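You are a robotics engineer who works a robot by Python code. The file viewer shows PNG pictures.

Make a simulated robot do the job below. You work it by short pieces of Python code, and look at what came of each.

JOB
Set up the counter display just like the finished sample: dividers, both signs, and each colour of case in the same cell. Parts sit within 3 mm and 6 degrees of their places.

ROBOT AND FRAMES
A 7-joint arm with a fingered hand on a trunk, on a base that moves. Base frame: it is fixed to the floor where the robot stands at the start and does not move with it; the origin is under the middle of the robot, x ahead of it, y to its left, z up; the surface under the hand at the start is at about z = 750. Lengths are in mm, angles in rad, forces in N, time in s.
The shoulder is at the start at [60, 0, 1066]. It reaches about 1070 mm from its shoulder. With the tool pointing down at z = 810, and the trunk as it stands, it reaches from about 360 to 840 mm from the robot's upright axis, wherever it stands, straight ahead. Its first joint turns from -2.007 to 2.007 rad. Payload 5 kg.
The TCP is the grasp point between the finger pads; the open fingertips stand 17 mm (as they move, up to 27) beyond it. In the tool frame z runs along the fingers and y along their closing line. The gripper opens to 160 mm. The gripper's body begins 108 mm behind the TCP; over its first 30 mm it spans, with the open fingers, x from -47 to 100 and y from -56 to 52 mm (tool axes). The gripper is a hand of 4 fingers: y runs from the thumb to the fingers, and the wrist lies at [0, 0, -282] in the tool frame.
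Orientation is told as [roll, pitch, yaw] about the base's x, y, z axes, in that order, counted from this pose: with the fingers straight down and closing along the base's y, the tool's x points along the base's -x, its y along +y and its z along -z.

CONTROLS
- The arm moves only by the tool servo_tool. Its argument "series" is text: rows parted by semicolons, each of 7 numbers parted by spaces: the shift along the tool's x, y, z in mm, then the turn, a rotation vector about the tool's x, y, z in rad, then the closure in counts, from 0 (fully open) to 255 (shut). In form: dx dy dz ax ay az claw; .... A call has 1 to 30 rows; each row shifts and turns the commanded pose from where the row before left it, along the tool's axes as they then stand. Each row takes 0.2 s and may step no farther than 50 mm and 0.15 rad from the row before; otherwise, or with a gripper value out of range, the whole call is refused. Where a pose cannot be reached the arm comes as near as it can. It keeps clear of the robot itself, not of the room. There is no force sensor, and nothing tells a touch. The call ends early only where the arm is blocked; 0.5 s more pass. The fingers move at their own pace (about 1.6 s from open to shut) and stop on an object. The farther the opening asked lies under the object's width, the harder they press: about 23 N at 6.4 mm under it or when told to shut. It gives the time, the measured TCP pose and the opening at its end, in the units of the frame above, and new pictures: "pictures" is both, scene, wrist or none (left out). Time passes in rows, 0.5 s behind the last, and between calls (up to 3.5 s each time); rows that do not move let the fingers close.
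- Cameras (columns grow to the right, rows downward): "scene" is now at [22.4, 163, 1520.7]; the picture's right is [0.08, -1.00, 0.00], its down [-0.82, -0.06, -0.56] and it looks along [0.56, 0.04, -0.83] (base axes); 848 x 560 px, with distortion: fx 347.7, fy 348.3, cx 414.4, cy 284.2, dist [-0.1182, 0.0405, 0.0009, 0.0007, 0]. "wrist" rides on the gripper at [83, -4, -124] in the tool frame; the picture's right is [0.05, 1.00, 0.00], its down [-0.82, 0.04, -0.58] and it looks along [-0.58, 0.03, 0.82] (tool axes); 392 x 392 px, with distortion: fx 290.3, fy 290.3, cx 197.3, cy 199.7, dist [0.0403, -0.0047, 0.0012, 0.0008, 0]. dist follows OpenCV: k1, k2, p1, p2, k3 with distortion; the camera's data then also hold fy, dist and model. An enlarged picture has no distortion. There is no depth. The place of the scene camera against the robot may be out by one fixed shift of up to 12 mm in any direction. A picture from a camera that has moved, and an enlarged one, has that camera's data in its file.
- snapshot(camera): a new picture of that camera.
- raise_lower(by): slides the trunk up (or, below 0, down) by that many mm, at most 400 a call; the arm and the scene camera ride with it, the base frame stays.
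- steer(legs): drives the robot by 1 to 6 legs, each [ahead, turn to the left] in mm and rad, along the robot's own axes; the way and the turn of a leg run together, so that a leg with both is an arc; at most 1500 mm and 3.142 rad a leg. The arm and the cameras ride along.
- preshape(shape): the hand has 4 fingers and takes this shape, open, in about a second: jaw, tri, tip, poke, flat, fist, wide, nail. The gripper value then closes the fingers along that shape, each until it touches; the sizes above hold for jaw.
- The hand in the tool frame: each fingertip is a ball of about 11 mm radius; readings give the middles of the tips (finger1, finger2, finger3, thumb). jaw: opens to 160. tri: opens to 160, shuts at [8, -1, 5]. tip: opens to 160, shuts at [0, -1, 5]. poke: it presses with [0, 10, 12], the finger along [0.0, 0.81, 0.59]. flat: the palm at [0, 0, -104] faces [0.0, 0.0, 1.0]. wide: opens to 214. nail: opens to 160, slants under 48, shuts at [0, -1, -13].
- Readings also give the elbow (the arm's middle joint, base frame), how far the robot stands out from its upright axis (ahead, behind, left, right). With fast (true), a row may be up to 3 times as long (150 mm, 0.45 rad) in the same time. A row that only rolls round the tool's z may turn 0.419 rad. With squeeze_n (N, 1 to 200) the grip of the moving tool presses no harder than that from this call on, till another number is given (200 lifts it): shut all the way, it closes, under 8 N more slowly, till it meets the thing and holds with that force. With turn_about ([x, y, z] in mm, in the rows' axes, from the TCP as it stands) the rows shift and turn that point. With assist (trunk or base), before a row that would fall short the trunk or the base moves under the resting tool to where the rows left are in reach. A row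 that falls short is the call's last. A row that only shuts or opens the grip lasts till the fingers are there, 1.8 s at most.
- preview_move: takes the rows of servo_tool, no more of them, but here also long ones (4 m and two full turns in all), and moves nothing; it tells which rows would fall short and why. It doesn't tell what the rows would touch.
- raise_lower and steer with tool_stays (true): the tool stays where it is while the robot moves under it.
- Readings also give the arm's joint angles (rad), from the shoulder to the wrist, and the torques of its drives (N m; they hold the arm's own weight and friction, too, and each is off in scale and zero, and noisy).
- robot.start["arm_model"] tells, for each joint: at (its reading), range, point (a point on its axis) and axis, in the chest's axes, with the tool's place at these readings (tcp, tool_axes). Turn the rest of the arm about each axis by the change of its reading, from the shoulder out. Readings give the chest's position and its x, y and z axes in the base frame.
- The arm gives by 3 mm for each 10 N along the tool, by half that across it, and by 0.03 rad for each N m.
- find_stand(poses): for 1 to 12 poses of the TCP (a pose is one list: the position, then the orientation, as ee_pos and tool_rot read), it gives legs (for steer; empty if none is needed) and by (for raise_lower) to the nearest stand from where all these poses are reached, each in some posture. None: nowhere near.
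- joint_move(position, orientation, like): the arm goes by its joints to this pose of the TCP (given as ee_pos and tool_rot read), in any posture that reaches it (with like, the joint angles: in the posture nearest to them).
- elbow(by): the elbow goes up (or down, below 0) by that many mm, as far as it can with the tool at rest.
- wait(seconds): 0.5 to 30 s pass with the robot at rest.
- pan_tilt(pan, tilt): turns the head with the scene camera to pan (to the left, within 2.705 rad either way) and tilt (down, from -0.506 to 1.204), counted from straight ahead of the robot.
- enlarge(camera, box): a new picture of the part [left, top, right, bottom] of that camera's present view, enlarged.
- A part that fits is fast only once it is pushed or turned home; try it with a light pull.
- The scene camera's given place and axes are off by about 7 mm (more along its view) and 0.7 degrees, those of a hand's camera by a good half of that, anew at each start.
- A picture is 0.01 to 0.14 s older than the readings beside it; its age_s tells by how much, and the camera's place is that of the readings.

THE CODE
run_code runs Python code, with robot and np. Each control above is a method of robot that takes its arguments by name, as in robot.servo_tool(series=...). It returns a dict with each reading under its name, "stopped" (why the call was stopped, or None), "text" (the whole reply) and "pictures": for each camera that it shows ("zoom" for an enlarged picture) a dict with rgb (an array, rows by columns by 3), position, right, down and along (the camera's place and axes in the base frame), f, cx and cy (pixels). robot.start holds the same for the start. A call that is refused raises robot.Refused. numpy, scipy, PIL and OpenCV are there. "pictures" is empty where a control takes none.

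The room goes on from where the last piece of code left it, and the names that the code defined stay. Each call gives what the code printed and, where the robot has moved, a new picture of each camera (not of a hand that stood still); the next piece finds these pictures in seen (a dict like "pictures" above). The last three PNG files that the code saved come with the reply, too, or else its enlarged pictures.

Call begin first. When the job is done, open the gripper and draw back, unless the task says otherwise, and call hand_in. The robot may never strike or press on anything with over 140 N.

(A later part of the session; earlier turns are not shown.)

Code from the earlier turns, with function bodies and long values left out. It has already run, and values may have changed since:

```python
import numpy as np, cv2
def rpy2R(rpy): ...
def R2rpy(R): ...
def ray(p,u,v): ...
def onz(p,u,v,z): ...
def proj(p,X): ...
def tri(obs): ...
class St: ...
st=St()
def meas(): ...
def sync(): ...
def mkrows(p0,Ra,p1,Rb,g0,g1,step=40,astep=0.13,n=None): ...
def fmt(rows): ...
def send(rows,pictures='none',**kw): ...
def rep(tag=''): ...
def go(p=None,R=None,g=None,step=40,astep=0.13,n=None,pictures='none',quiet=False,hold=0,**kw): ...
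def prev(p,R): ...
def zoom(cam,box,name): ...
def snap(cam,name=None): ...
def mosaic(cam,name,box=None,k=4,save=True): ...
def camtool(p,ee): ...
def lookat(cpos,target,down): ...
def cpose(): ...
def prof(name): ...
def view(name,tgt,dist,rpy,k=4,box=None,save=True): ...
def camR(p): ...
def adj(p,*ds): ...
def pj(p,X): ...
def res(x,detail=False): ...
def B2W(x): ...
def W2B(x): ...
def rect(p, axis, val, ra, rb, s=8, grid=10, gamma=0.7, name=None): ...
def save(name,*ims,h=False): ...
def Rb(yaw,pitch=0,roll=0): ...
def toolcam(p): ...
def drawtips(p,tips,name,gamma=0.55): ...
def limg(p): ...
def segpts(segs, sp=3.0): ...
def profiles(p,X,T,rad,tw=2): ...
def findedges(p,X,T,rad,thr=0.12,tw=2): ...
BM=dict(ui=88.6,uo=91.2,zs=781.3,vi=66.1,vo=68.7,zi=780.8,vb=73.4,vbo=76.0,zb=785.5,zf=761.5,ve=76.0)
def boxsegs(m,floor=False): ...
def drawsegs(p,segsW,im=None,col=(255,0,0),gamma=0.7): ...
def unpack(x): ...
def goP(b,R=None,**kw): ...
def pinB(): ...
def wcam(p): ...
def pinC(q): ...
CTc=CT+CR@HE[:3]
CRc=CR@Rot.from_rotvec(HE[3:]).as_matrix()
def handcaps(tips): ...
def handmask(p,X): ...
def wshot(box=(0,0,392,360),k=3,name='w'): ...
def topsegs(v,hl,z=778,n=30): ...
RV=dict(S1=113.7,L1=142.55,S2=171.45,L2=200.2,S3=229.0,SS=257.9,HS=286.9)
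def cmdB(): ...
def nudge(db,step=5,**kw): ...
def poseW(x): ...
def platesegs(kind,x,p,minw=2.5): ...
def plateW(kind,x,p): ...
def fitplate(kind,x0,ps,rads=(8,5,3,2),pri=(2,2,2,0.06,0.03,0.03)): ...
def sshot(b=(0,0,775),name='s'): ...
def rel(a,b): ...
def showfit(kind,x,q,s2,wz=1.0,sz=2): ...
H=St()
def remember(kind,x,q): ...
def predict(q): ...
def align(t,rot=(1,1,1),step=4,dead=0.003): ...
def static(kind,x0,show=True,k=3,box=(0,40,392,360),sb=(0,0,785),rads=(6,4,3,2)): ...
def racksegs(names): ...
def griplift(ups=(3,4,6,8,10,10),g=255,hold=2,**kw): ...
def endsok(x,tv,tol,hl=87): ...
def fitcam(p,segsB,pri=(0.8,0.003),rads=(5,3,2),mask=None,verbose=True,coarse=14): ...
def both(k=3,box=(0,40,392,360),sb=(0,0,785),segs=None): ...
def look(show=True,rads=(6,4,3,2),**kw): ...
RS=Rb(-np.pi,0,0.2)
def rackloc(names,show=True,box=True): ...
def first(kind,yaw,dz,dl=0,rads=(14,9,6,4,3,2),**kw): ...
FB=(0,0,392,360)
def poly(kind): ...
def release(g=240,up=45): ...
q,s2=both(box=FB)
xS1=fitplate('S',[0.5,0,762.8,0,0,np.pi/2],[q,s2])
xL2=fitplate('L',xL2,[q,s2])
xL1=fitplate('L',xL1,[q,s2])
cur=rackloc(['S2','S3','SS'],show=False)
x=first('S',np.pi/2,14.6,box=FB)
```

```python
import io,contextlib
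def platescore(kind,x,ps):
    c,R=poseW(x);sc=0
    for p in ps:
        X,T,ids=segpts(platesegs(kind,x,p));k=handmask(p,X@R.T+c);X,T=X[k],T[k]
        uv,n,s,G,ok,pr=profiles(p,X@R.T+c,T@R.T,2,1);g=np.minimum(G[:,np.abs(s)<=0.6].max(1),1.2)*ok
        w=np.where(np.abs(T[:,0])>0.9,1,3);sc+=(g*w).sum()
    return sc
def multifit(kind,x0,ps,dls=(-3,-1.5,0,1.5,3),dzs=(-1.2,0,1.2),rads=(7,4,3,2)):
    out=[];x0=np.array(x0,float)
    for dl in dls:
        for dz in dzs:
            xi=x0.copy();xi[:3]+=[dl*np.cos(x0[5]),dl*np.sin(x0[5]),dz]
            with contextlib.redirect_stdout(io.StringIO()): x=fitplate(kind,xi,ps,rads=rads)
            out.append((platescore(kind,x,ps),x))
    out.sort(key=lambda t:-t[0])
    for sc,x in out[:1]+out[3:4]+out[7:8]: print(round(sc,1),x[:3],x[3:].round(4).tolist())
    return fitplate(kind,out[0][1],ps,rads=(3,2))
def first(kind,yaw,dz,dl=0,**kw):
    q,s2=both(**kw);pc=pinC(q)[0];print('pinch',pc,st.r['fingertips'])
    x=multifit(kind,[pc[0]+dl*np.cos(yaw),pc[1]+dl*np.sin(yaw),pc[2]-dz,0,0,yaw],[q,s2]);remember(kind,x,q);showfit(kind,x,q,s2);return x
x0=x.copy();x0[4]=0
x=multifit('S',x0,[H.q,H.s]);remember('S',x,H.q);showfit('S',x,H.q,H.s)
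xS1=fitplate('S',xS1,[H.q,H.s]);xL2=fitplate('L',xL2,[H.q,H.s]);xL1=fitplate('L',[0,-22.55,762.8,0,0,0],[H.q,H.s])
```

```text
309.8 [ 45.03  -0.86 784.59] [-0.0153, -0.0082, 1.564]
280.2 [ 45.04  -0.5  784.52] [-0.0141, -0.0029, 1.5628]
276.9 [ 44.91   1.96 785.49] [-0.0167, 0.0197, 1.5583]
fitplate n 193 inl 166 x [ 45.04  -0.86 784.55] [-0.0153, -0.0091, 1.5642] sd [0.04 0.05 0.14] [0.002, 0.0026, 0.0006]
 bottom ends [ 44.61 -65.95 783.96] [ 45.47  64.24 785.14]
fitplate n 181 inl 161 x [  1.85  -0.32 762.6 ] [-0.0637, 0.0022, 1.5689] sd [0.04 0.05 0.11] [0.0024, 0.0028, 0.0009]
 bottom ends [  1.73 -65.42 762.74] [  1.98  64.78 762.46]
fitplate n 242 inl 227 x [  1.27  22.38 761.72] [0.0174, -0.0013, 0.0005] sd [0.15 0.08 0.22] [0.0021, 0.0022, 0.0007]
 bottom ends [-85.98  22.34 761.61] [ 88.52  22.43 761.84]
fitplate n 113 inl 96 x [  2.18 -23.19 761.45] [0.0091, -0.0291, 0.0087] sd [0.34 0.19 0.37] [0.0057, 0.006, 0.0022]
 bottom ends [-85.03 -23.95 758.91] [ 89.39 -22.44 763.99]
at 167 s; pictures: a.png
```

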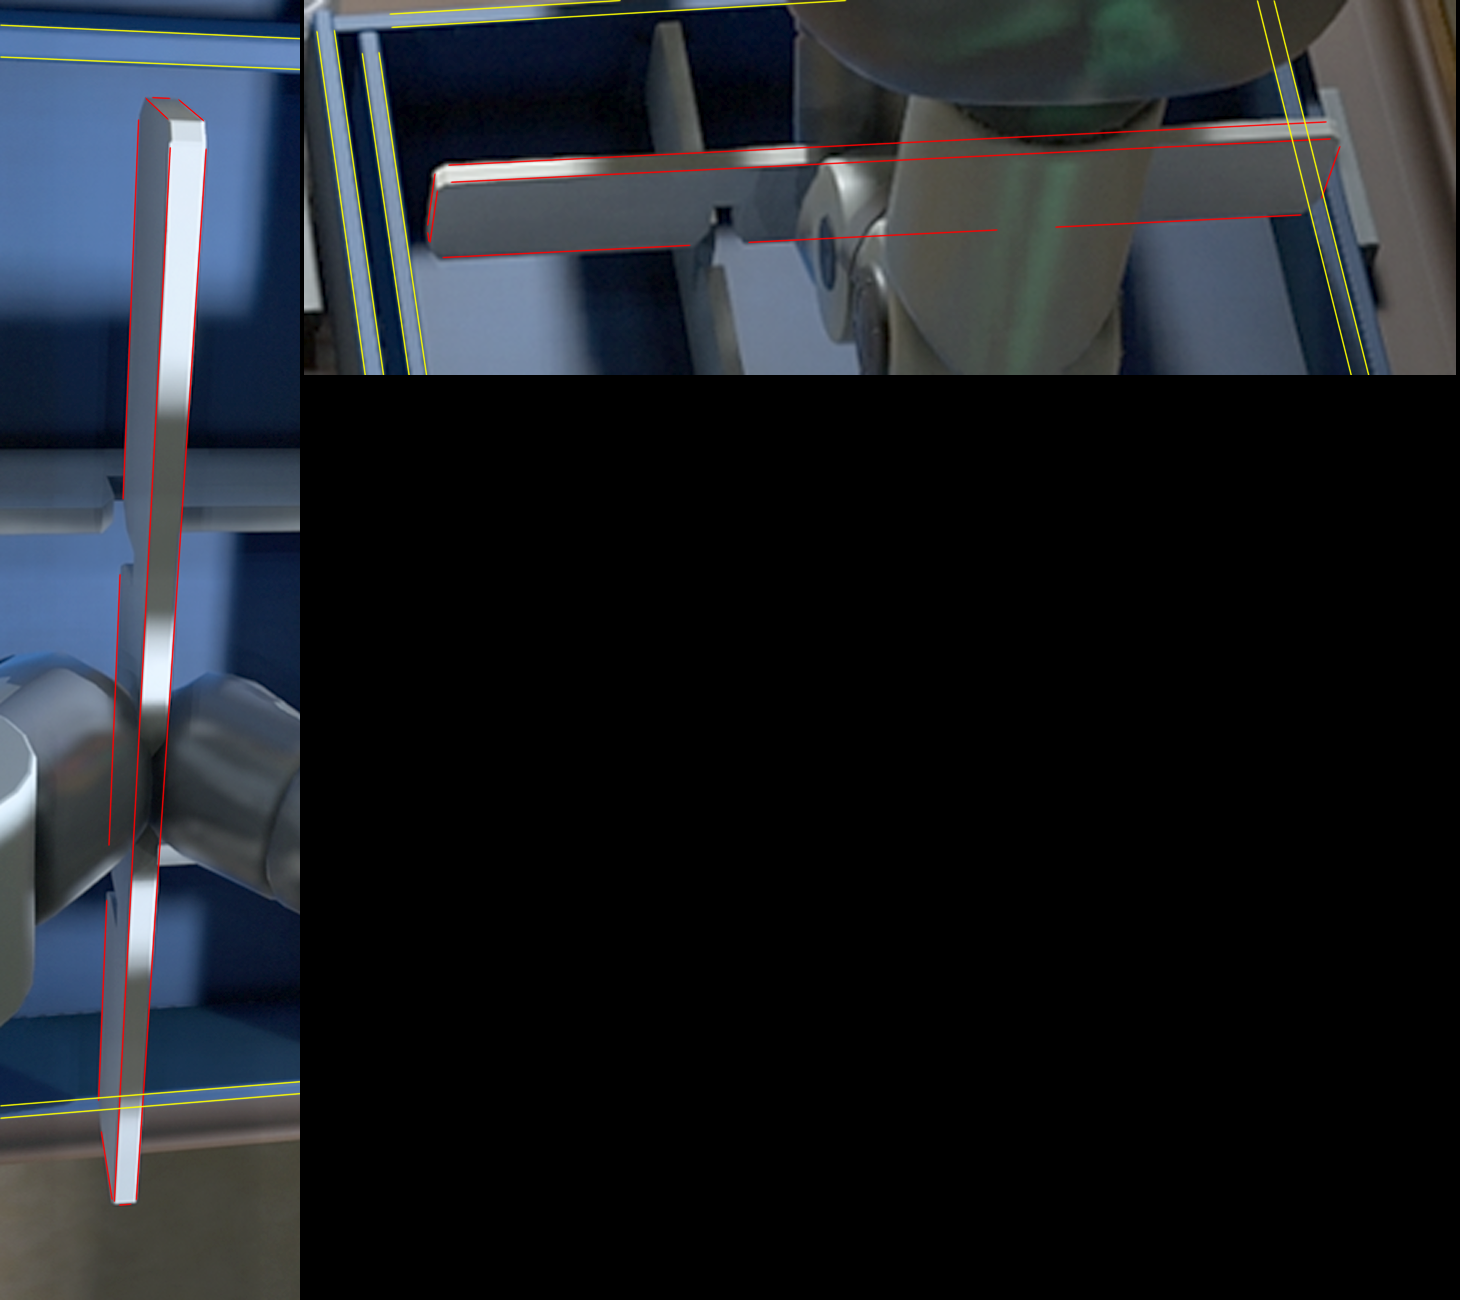

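```python
align([45.1,-0.1,782.5,-0.01,0,np.pi/2],step=2)
x=look(show=False,box=FB)
if abs(x[0]-45.1)<1.5 and abs(x[1])<1.4:
    align([45.1+(x[0]-45.1)*0.3,x[1]*0.3,775.5,0,0,np.pi/2],rot=(0,0,0),step=2);x=look(show=False,box=FB)
    if abs(x[0]-45.1)<1.2 and abs(x[1])<1.1 and x[2]<778:
        align([45.1+(x[0]-45.1)*0.4,x[1]*0.4,766,0,0,np.pi/2],rot=(0,0,0),step=1.5);x=look(box=FB)
```

```text
fitcam n 135 / 255 inl 117 med 0.34 d [ 0.15 -2.13 -2.  ] [-2.04  0.81  0.47]
fitcam n 305 / 336 inl 285 med 0.18 d [-0.88 -2.82 -2.38] [-3.81 -0.13 -0.21]
fitplate n 193 inl 154 x [ 45.18   0.21 783.95] [-0.0106, -0.002, 1.5745] sd [0.04 0.05 0.15] [0.0021, 0.0028, 0.0006]
 bottom ends [ 45.42 -64.89 783.82] [ 44.94  65.31 784.08]
 slip [-0.04  0.05  0.24] [-0.0009, -0.001, 0.0001] pinch [ 45.47   2.08 798.41] cmd [ 47.16  -0.56 800.94]
fitcam n 146 / 256 inl 129 med 0.46 d [ 0.2  -0.63 -0.38] [-2.78 -0.68  1.27]
fitcam n 298 / 336 inl 282 med 0.16 d [-0.93 -4.11 -2.54] [-5.11 -0.1   0.06]
fitplate n 195 inl 167 x [ 44.22   0.37 775.17] [-0.0087, 0.0037, 1.5728] sd [0.04 0.06 0.15] [0.0021, 0.003, 0.0006]
 bottom ends [ 44.35 -64.73 775.41] [ 44.09  65.47 774.92]
 slip [-0.   -0.11 -0.08] [0.0001, 0.0052, -0.0009] pinch [ 44.54   2.37 789.7 ] cmd [ 47.11  -0.71 792.49]
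fitcam n 136 / 257 inl 118 med 0.42 d [-0.39 -2.25 -0.14] [-2.45 -0.73 -0.44]
fitcam n 299 / 336 inl 287 med 0.16 d [-0.96 -4.62 -2.43] [-5.56 -0.16  0.22]
fitplate n 194 inl 165 x [ 44.57  -0.75 766.79] [-0.0104, 0.0024, 1.5724] sd [0.04 0.05 0.15] [0.002, 0.0027, 0.0006]
 bottom ends [ 44.67 -65.85 766.95] [ 44.47  64.35 766.64]
 slip [ 0.03  0.06 -0.23] [-0.0024, -0.0025, -0.0] pinch [ 44.86   1.21 781.56] cmd [ 47.64  -0.93 783.32]
at 171 s; pictures: scene, wrist, s.png, a.png
```

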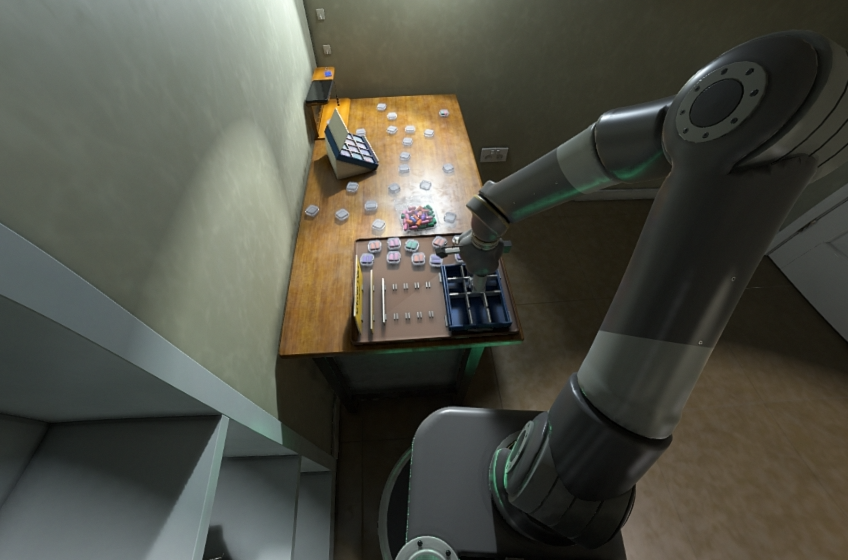

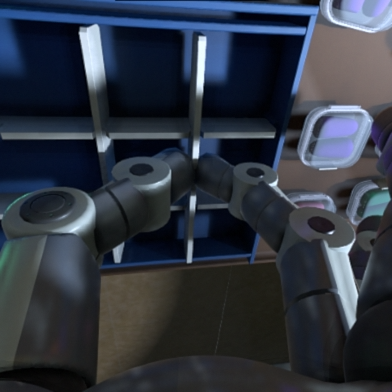

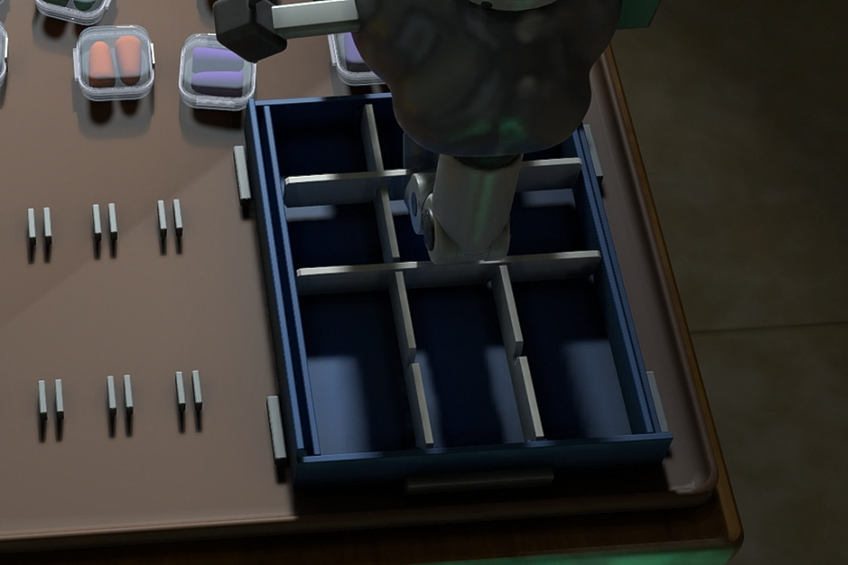

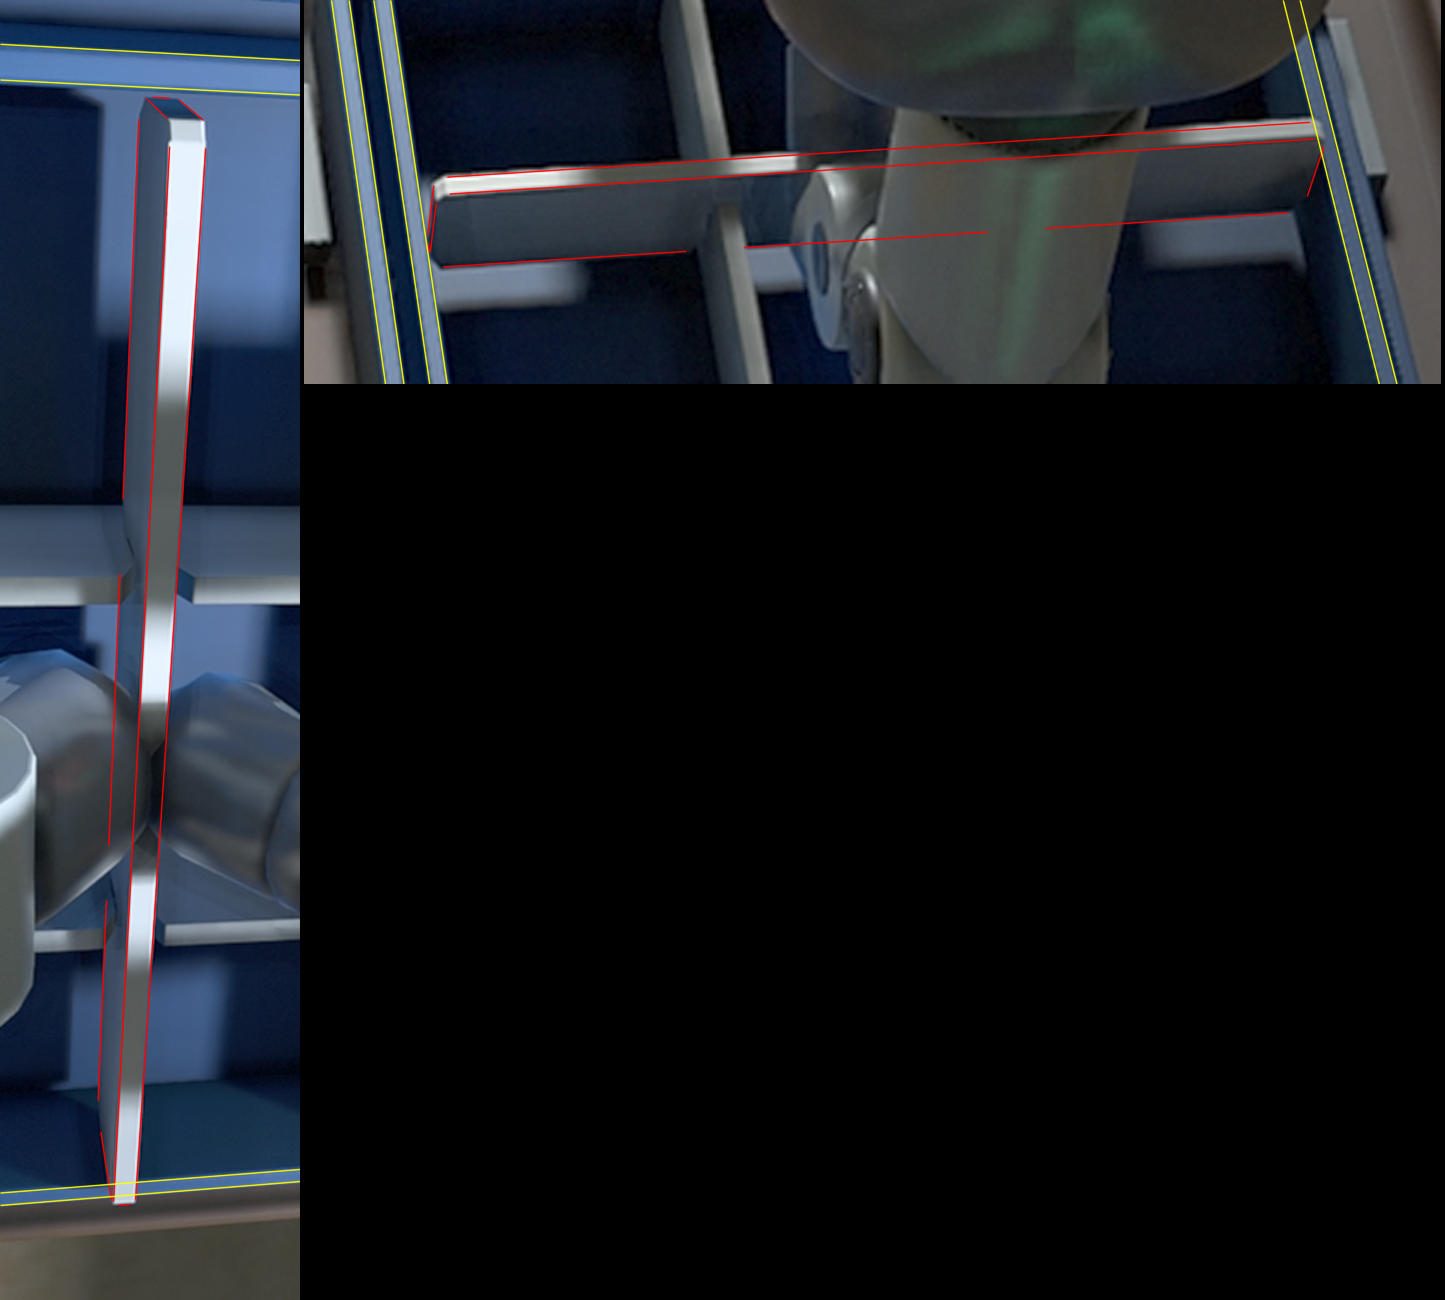

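```python
nudge([0.2,0.3,-2.5],step=1.5);release(up=60)
q,s2=both(box=FB)
xS2=fitplate('S',[45,0,762.8,0,0,np.pi/2],[q,s2]);xS1=fitplate('S',[1,0,762.8,-0.03,0,np.pi/2],[q,s2]);xL2=fitplate('L',[0.5,22.5,762.8,0,0,0],[q,s2])
goP([-40,120,850],Rb(-np.pi/2,0,0.25),g=170,step=25)
r=go(hold=2);print(r['fingertips'])
```

```text
fitcam n 123 / 255 inl 99 med 0.45 d [-0.38 -0.56 -0.86] [-0.19 -0.02 -1.79]
fitcam n 317 / 336 inl 305 med 0.17 d [-0.93 -4.75 -2.55] [-5.85 -0.16  0.28]
fitplate n 191 inl 169 x [ 45.88  -0.44 762.95] [-0.049, 0.0005, 1.5726] sd [0.05 0.06 0.13] [0.0024, 0.003, 0.0008]
 bottom ends [ 46.   -65.54 762.98] [ 45.76  64.66 762.92]
fitplate n 185 inl 166 x [  0.73  -0.3  762.94] [-0.0211, 0.0028, 1.5676] sd [0.05 0.05 0.11] [0.0031, 0.0028, 0.001]
 bottom ends [  0.53 -65.4  763.12] [  0.94  64.8  762.76]
fitplate n 258 inl 247 x [  0.11  22.22 762.96] [0.0102, -0.0041, -0.0002] sd [0.18 0.09 0.31] [0.003, 0.0023, 0.0007]
 bottom ends [-87.14  22.24 762.6 ] [ 87.36  22.2  763.33]
 t 176.9 pos [439.8 174.  854.2] rpy [0.247, 0.001, -1.442] open 53.3 err [ 1.41  1.43 -0.28] aerr [ 1.  3. -1.]
 t 177.5 pos [440.6 175.2 853.4] rpy [0.245, 0.003, -1.442] open 53.3 err [ 2.21  2.63 -1.08] aerr [ 2.  5. -1.]
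[[30.3, 123.7, -13.4], [-0.9, 37.2, 6.5], [-29.6, 124.0, -15.4], [0.0, -38.8, 4.4]]
at 178 s; pictures: scene, wrist, s.png
```

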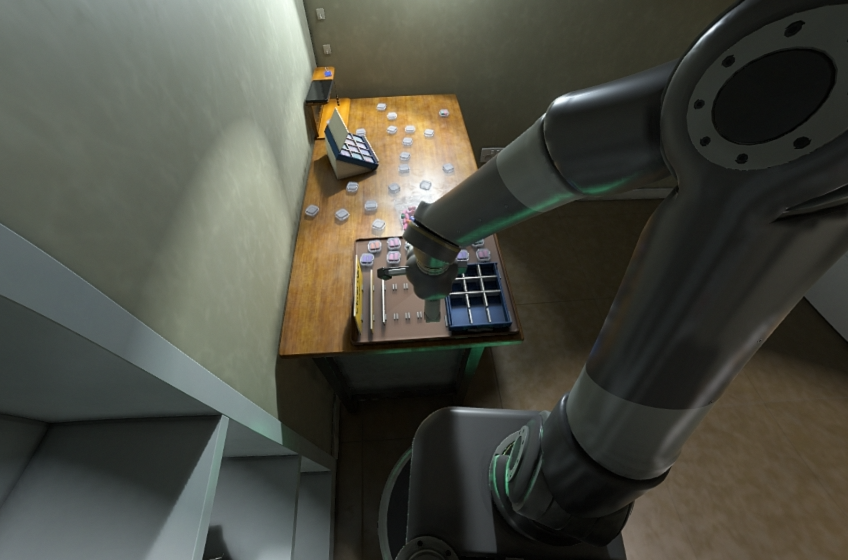

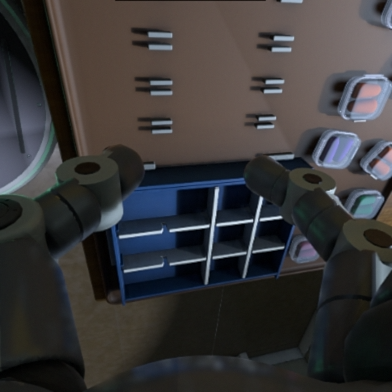

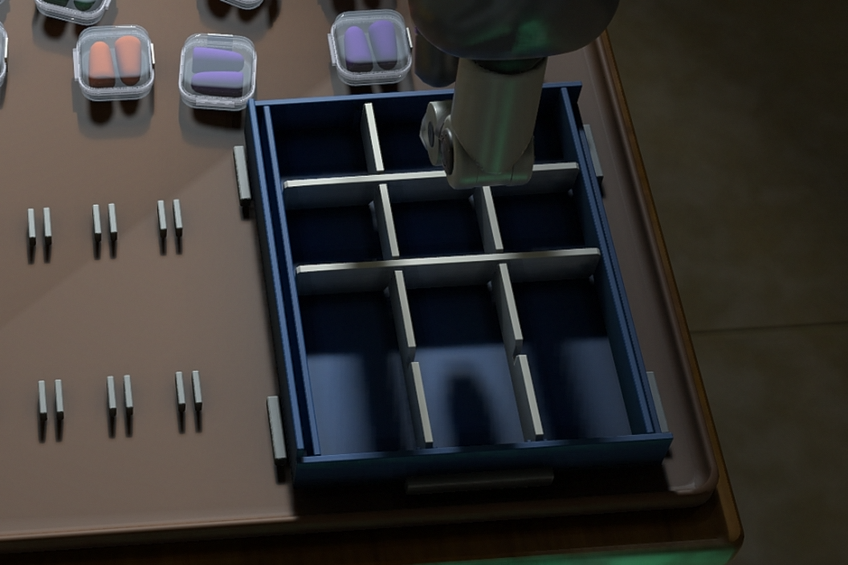

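```python
TH=np.array([0,-38.8,4.4])
def goT(b,pt,R=None,**kw):
    R=st.R if R is None else R
    return go(B2W(b)-R@pt,R,**kw)
def ptC(q,pt):
    R=camR(q)@CRc.T;p=q['position']-R@CTc;return W2B(p+R@pt)
goT([-83,227.5,850],TH,step=20)
goT([-83,227.5,800],TH,step=10)
def tabsegs(names):
    S_=[]
    for n in names:
        for su in(-1,1):
            for dv in (-4.9,-2.2,2.2,4.9): S_.append(([su*38,RV[n]+dv,765],[su*50,RV[n]+dv,765],5))
    return S_
segs=racksegs(['S3','SS'])+boxsegs(BM)
p=wshot(FB);q=fitcam(p,segs,mask=handmask,rads=(6,4,3,2));print(ptC(q,TH),W2B(meas()[0]+meas()[1]@TH))
save('a',drawsegs(q,[(B2W(s[0]),B2W(s[1])) for s in segs+tabsegs(['L2','S2'])]))
s=sshot((-40,229,790))
```

```text
t 179.2 pos [419.3 282.6 859.4] rpy [0.244, 0.002, -1.442] open 53.3 err [-0.22  4.08 -4.46] aerr [ 1.  6. -1.]
 t 180.5 pos [420.5 279.1 810.2] rpy [0.244, 0.002, -1.442] open 53.3 err [ 0.98  0.58 -3.66] aerr [ 1.  6. -1.]
fitcam n 315 / 380 inl 296 med 0.41 d [3.11 0.38 1.89] [-2.32 -3.07 -2.  ]
[-80.23 227.32 796.2 ] [-82.04 228.   796.56]
at 181 s; pictures: scene, wrist, a.png, s.png
```

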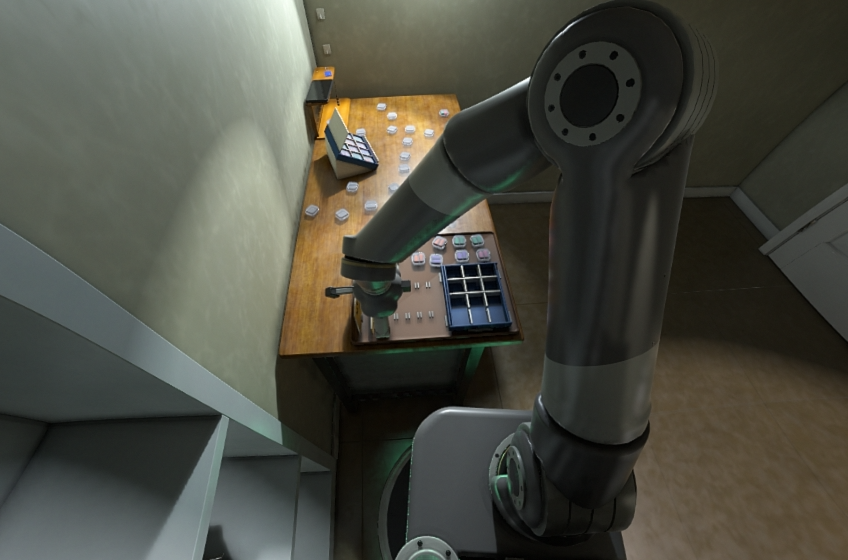

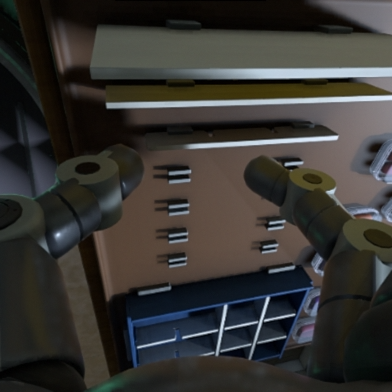

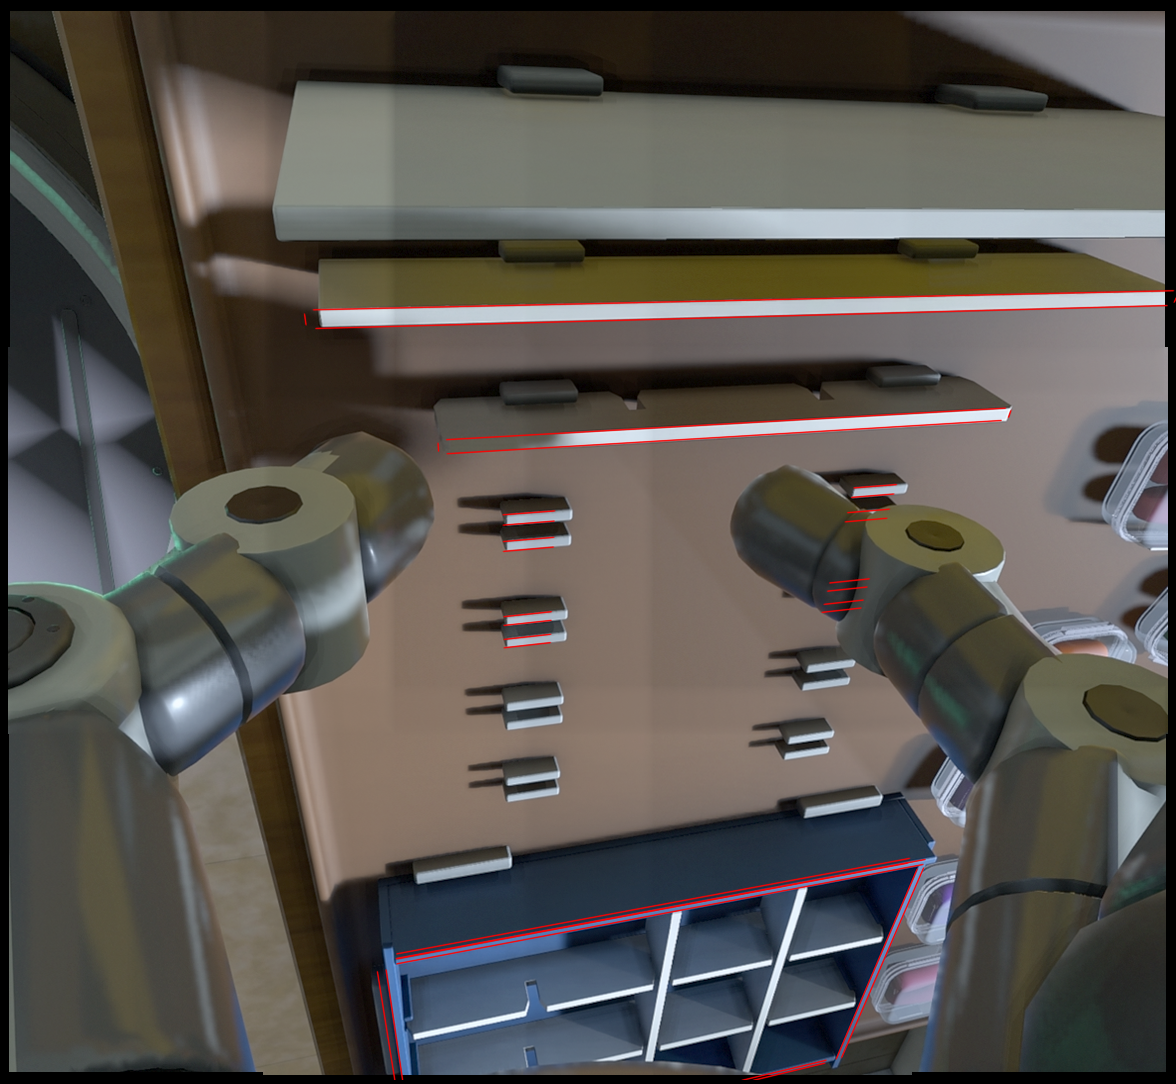

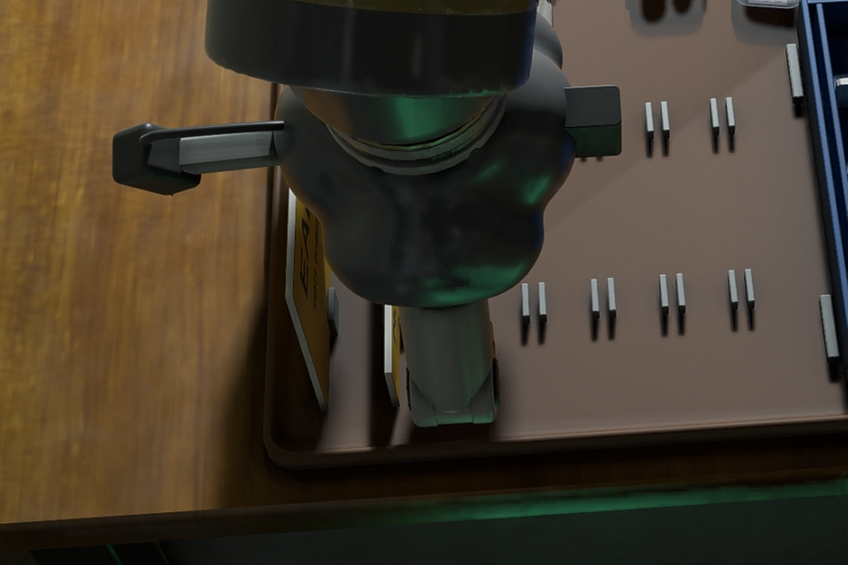

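```python
cur=ptC(q,TH)
nudge(np.array([-81.5,228.9,780.3])-cur,step=4)
segs=racksegs(['SS'])+boxsegs(BM)+tabsegs(['L2','S2','L1','S1'])
p=wshot(FB);q=fitcam(p,segs+racksegs(['S3']),mask=handmask,rads=(6,4,3,2));cur=ptC(q,TH);print(cur,W2B(meas()[0]+meas()[1]@TH))
assert abs(cur[1]-229)<2 and abs(cur[2]-780.3)<2.2
nudge([24,(229-cur[1])*0.6,(780.3-cur[2])*0.6],step=3)
p=wshot(FB);q=fitcam(p,segs,mask=handmask,rads=(6,4,3,2));cur=ptC(q,TH);print(cur,W2B(meas()[0]+meas()[1]@TH))
x=multifit('S',[cur[0]+12+65,229,759,0,0,0],[q],dzs=(0,))  if False else fitplate('S',[cur[0]+12+65,229,759,0,0,0],[q],rads=(12,8,5,3,2),pri=(3,2,0.2,0.06,0.003,0.03))
save('a',drawsegs(q,plateW('S',x,q)))
```

```text
fitcam n 397 / 456 inl 343 med 0.6 d [2.99 0.18 1.51] [-0.17 -1.01  1.15]
[-82.52 230.54 780.85] [-85.07 231.75 781.66]
fitcam n 356 / 407 inl 315 med 0.54 d [1.21 1.46 0.58] [ 6.23 -2.17  0.5 ]
[-60.55 229.77 781.56] [-61.04 231.22 781.16]
fitplate n 90 inl 83 x [ 16.43 229.53 759.7 ] [0.0327, 0.0002, -0.001] sd [0.12 0.11 0.23] [0.0026, 0.0029, 0.0016]
 bottom ends [-48.67 229.6  759.71] [ 81.53 229.47 759.69]
at 184 s; pictures: scene, wrist, a.png
```

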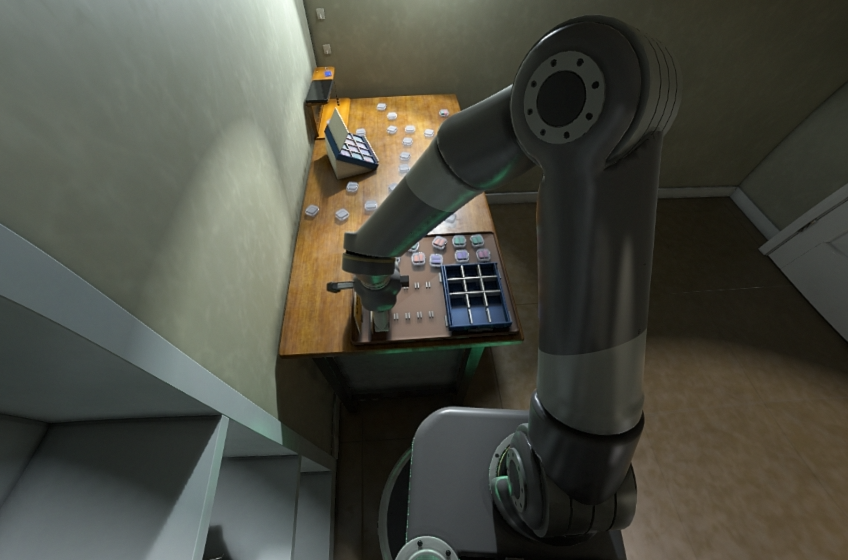

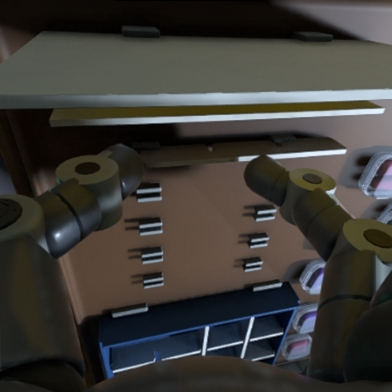

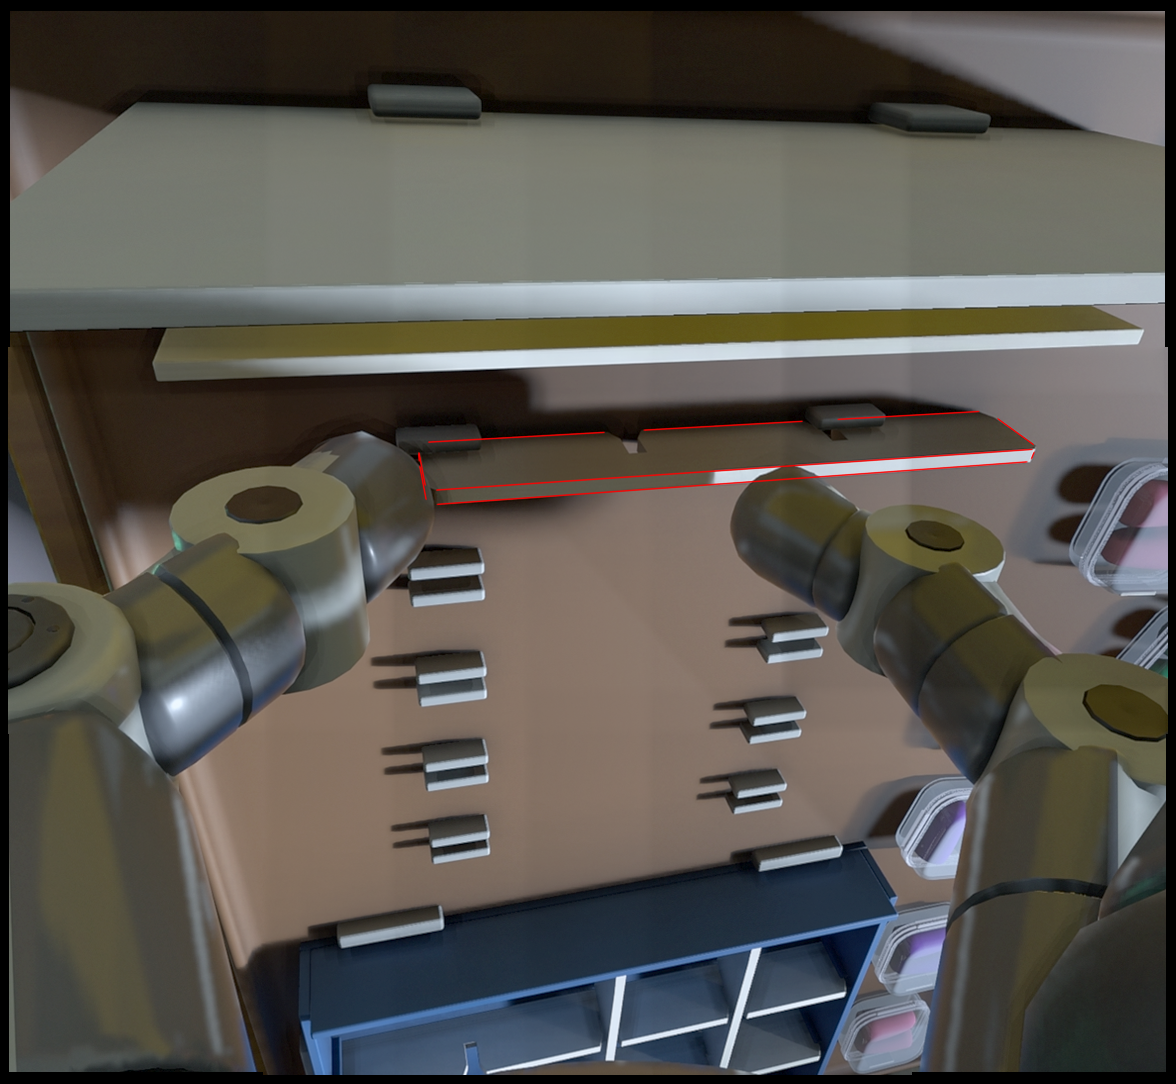

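```python
for tgt in (35,52.3):
    nudge([tgt-x[0],(229.6-cur[1])*0.6,(781-cur[2])*0.5],step=3)
    p=wshot(FB);q=fitcam(p,segs,mask=handmask,rads=(6,4,3,2));cur=ptC(q,TH);print(cur)
    x=fitplate('S',[cur[0]+77,229.3,759.5,0,0,x[5]],[q],rads=(12,8,5,3,2),pri=(3,2,0.2,0.06,0.003,0.03))
    if abs(x[5])>0.04: break
save('a',drawsegs(q,plateW('S',x,q)))
```

```text
fitcam n 339 / 385 inl 265 med 0.52 d [ 0.3  -0.19  1.37] [ 0.2   2.29 -1.54]
[-40.13 229.22 779.55]
fitplate n 86 inl 81 x [ 35.83 229.15 759.54] [0.0213, 0.0006, -0.0024] sd [0.26 0.11 0.21] [0.0026, 0.0031, 0.0017]
 bottom ends [-29.27 229.31 759.58] [100.93 228.99 759.5 ]
fitcam n 332 / 390 inl 259 med 0.52 d [ 0.61 -0.62  0.94] [ 0.58  2.83 -1.47]
[-24.37 228.84 780.74]
fitplate n 89 inl 85 x [ 51.7  229.51 759.55] [0.0238, 0.0002, 0.0053] sd [0.27 0.11 0.22] [0.0026, 0.0029, 0.0016]
 bottom ends [-13.39 229.17 759.57] [116.8  229.86 759.54]
at 187 s; pictures: scene, wrist, a.png
```

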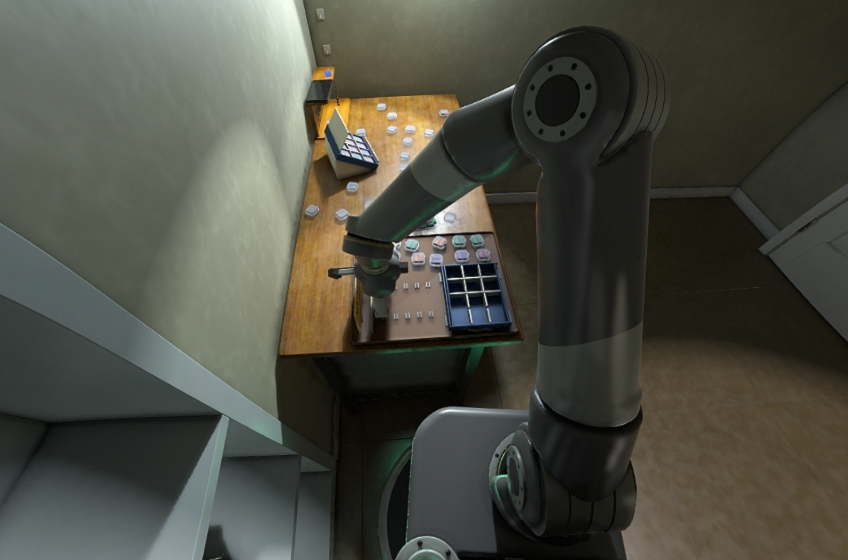

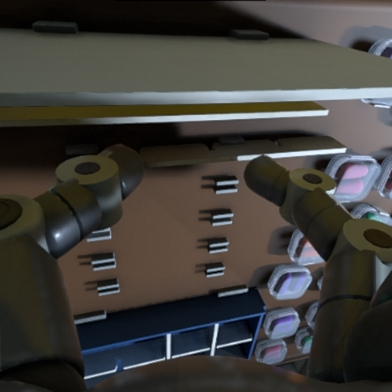

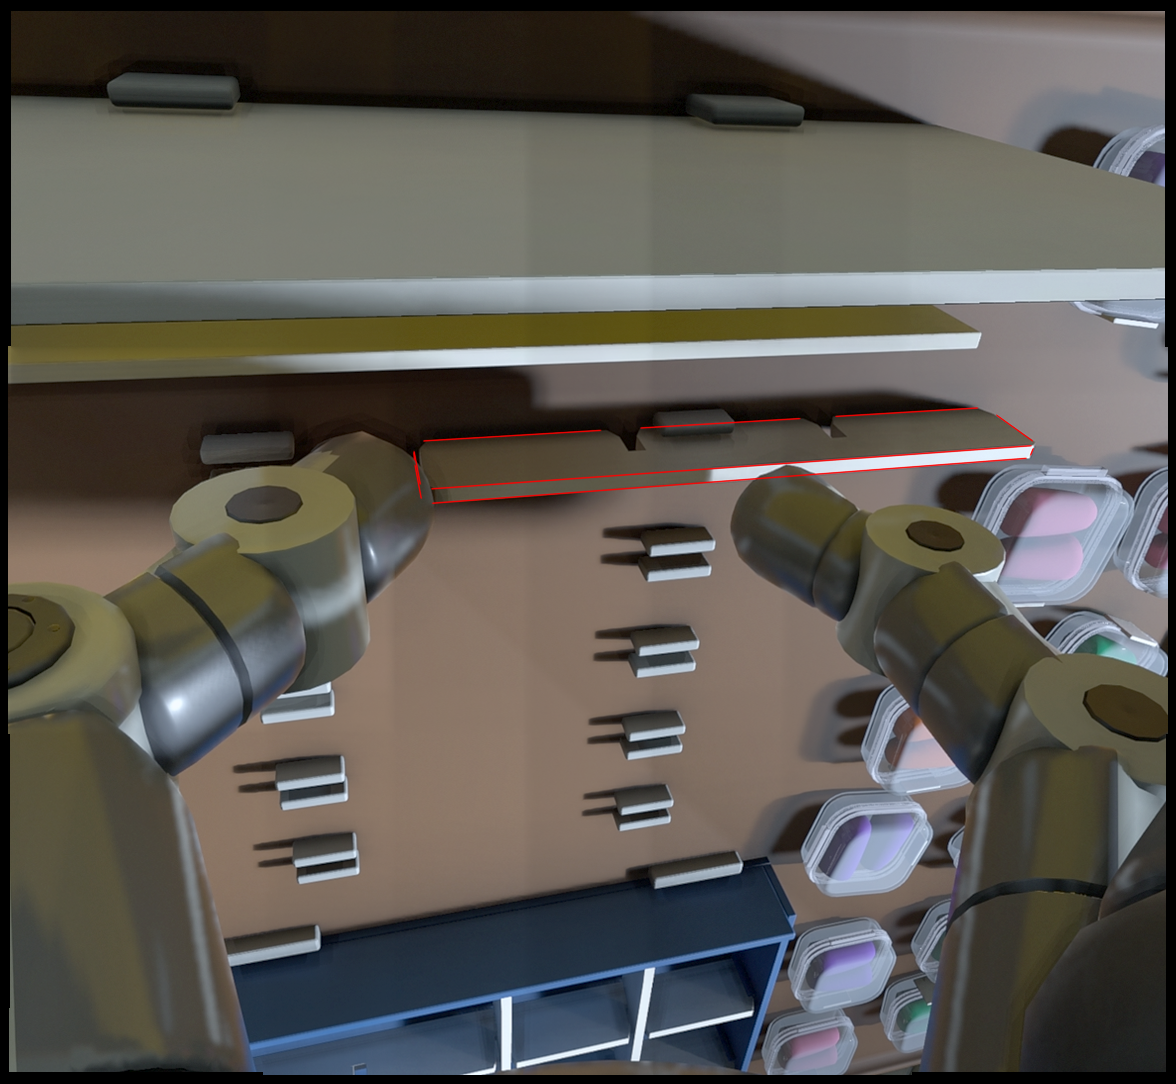

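```python
xS3=x.copy()
nudge([-4,0,1],step=3);nudge([0,0,70],step=15)
goP([40,170,880],Rb(-np.pi/2-0.5,0,0.15),g=240,step=25)
R3=Rb(-np.pi,-0.05,0.15)
goP([108,200,880],R3,step=25)
goP([107,228.5,850],R3,step=15)
goP([105.5,228.5,800],R3,step=8)
def s3segs(x): 
    c,R=poseW(x);return [(W2B(c+R@[-60,s,19]),W2B(c+R@[60,s,19]),24) for s in(-1.5,1.5)]
segs=racksegs(['SS'])+boxsegs(BM)+tabsegs(['L2','S2','L1'])+[([85.4,RV[n]+s,762],[85.4,RV[n]+s,z],10) for n,z in(('SS',786),('HS',840)) for s in(-1.5,1.5)]
p=wshot(FB);q=fitcam(p,segs+s3segs(xS3),mask=handmask,rads=(6,4,3,2));cur=pinC(q)[0];print(cur,pinB())
x=fitplate('S',xS3,[q],rads=(12,8,5,3,2),pri=(3,2,0.2,0.06,0.003,0.03))
save('a',drawsegs(q,plateW('S',x,q)+[(B2W(s[0]),B2W(s[1])) for s in segs]));s=sshot((90,240,810))
```

```text
t 191.0 pos [511.2 235.4 882.1] rpy [0.146, 0.003, -1.943] open 11.2 err [-0.57  2.36 -2.5 ] aerr [ 4.  3. -2.]
 t 193.3 pos [576.6 274.  882.6] rpy [0.146, -0.052, -3.013] open 10.5 err [ 0.23  1.76 -1.99] aerr [ 4.  2. -1.]
 t 194.4 pos [572.3 300.5 850. ] rpy [0.148, -0.052, -3.011] open 10.5 err [ 0.6   0.13 -4.59] aerr [2. 2. 1.]
 t 196.2 pos [570.9 301.8 802.2] rpy [0.148, -0.052, -3.011] open 10.5 err [ 0.69  1.63 -2.39] aerr [2. 2. 1.]
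fitcam n 193 / 330 inl 188 med 0.25 d [ 1.33 -0.18  0.49] [-0.93 -3.38 -4.53]
[105.35 228.35 796.75] [106.39 230.03 797.6 ]
fitplate n 89 inl 88 x [ 52.38 226.67 759.59] [-0.125, 0.0003, 0.0042] sd [0.4  0.04 0.21] [0.0024, 0.003, 0.0007]
 bottom ends [-12.72 226.39 759.61] [117.48 226.94 759.57]
at 196 s; pictures: scene, wrist, a.png, s.png
```

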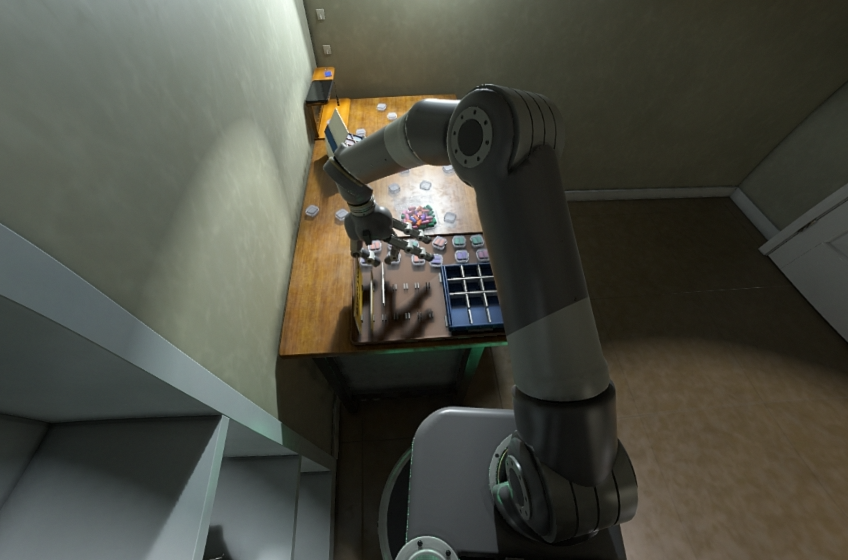

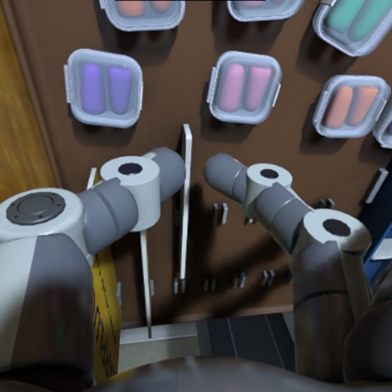

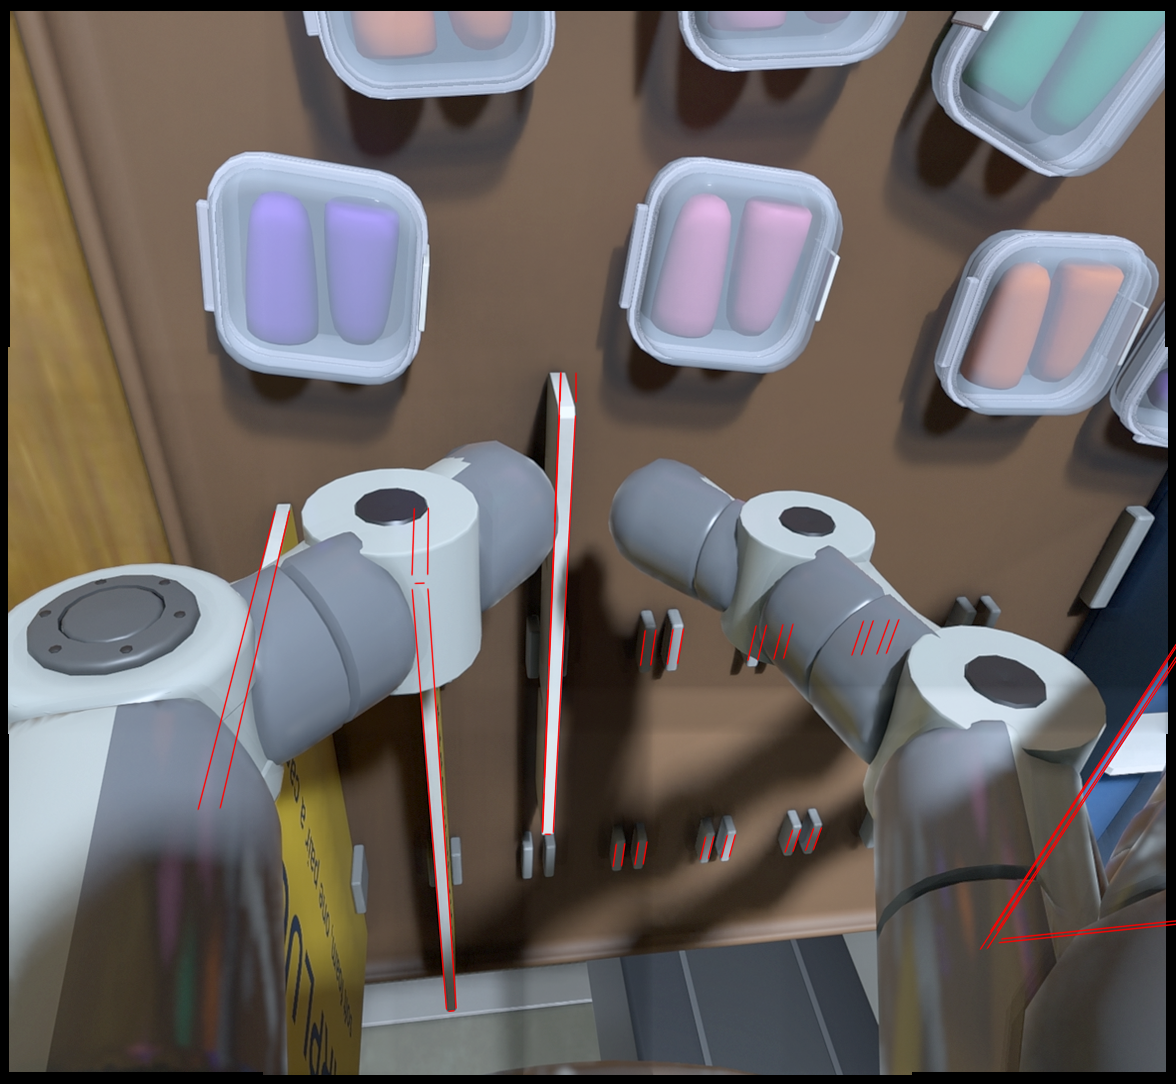

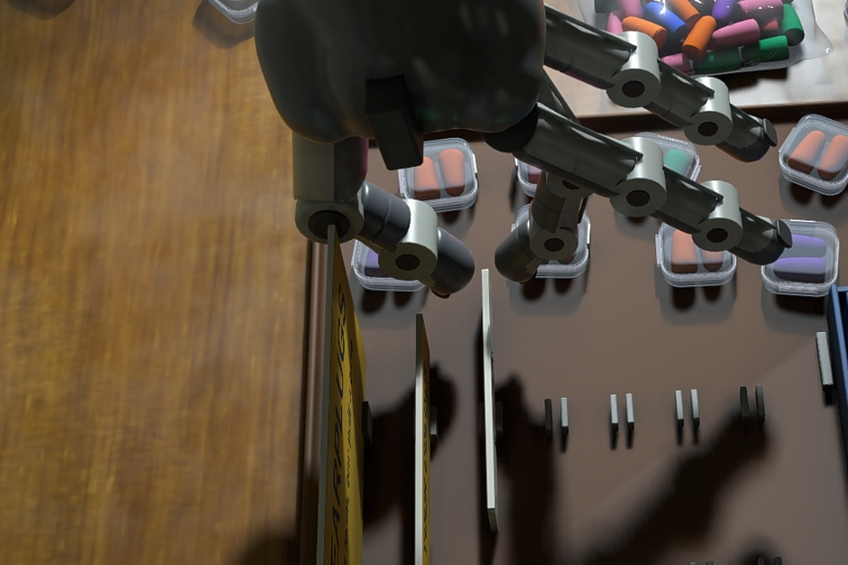

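```python
nudge(np.array([104.5,229.3,774.5])-cur,step=3)
p=wshot(FB);q=fitcam(p,segs+s3segs(xS3),mask=handmask,rads=(6,4,3,2));cur=pinC(q)[0];print(cur,pinB())
save('a',drawsegs(q,plateW('S',xS3,q)+[(B2W(s[0]),B2W(s[1])) for s in segs]));s=sshot((90,240,810))
```

```text
fitcam n 182 / 304 inl 169 med 0.25 d [ 0.09 -0.44  0.68] [-1.88  0.79 -0.67]
[103.84 230.27 774.42] [106.3  231.67 775.5 ]
at 198 s; pictures: scene, wrist, a.png, s.png
```

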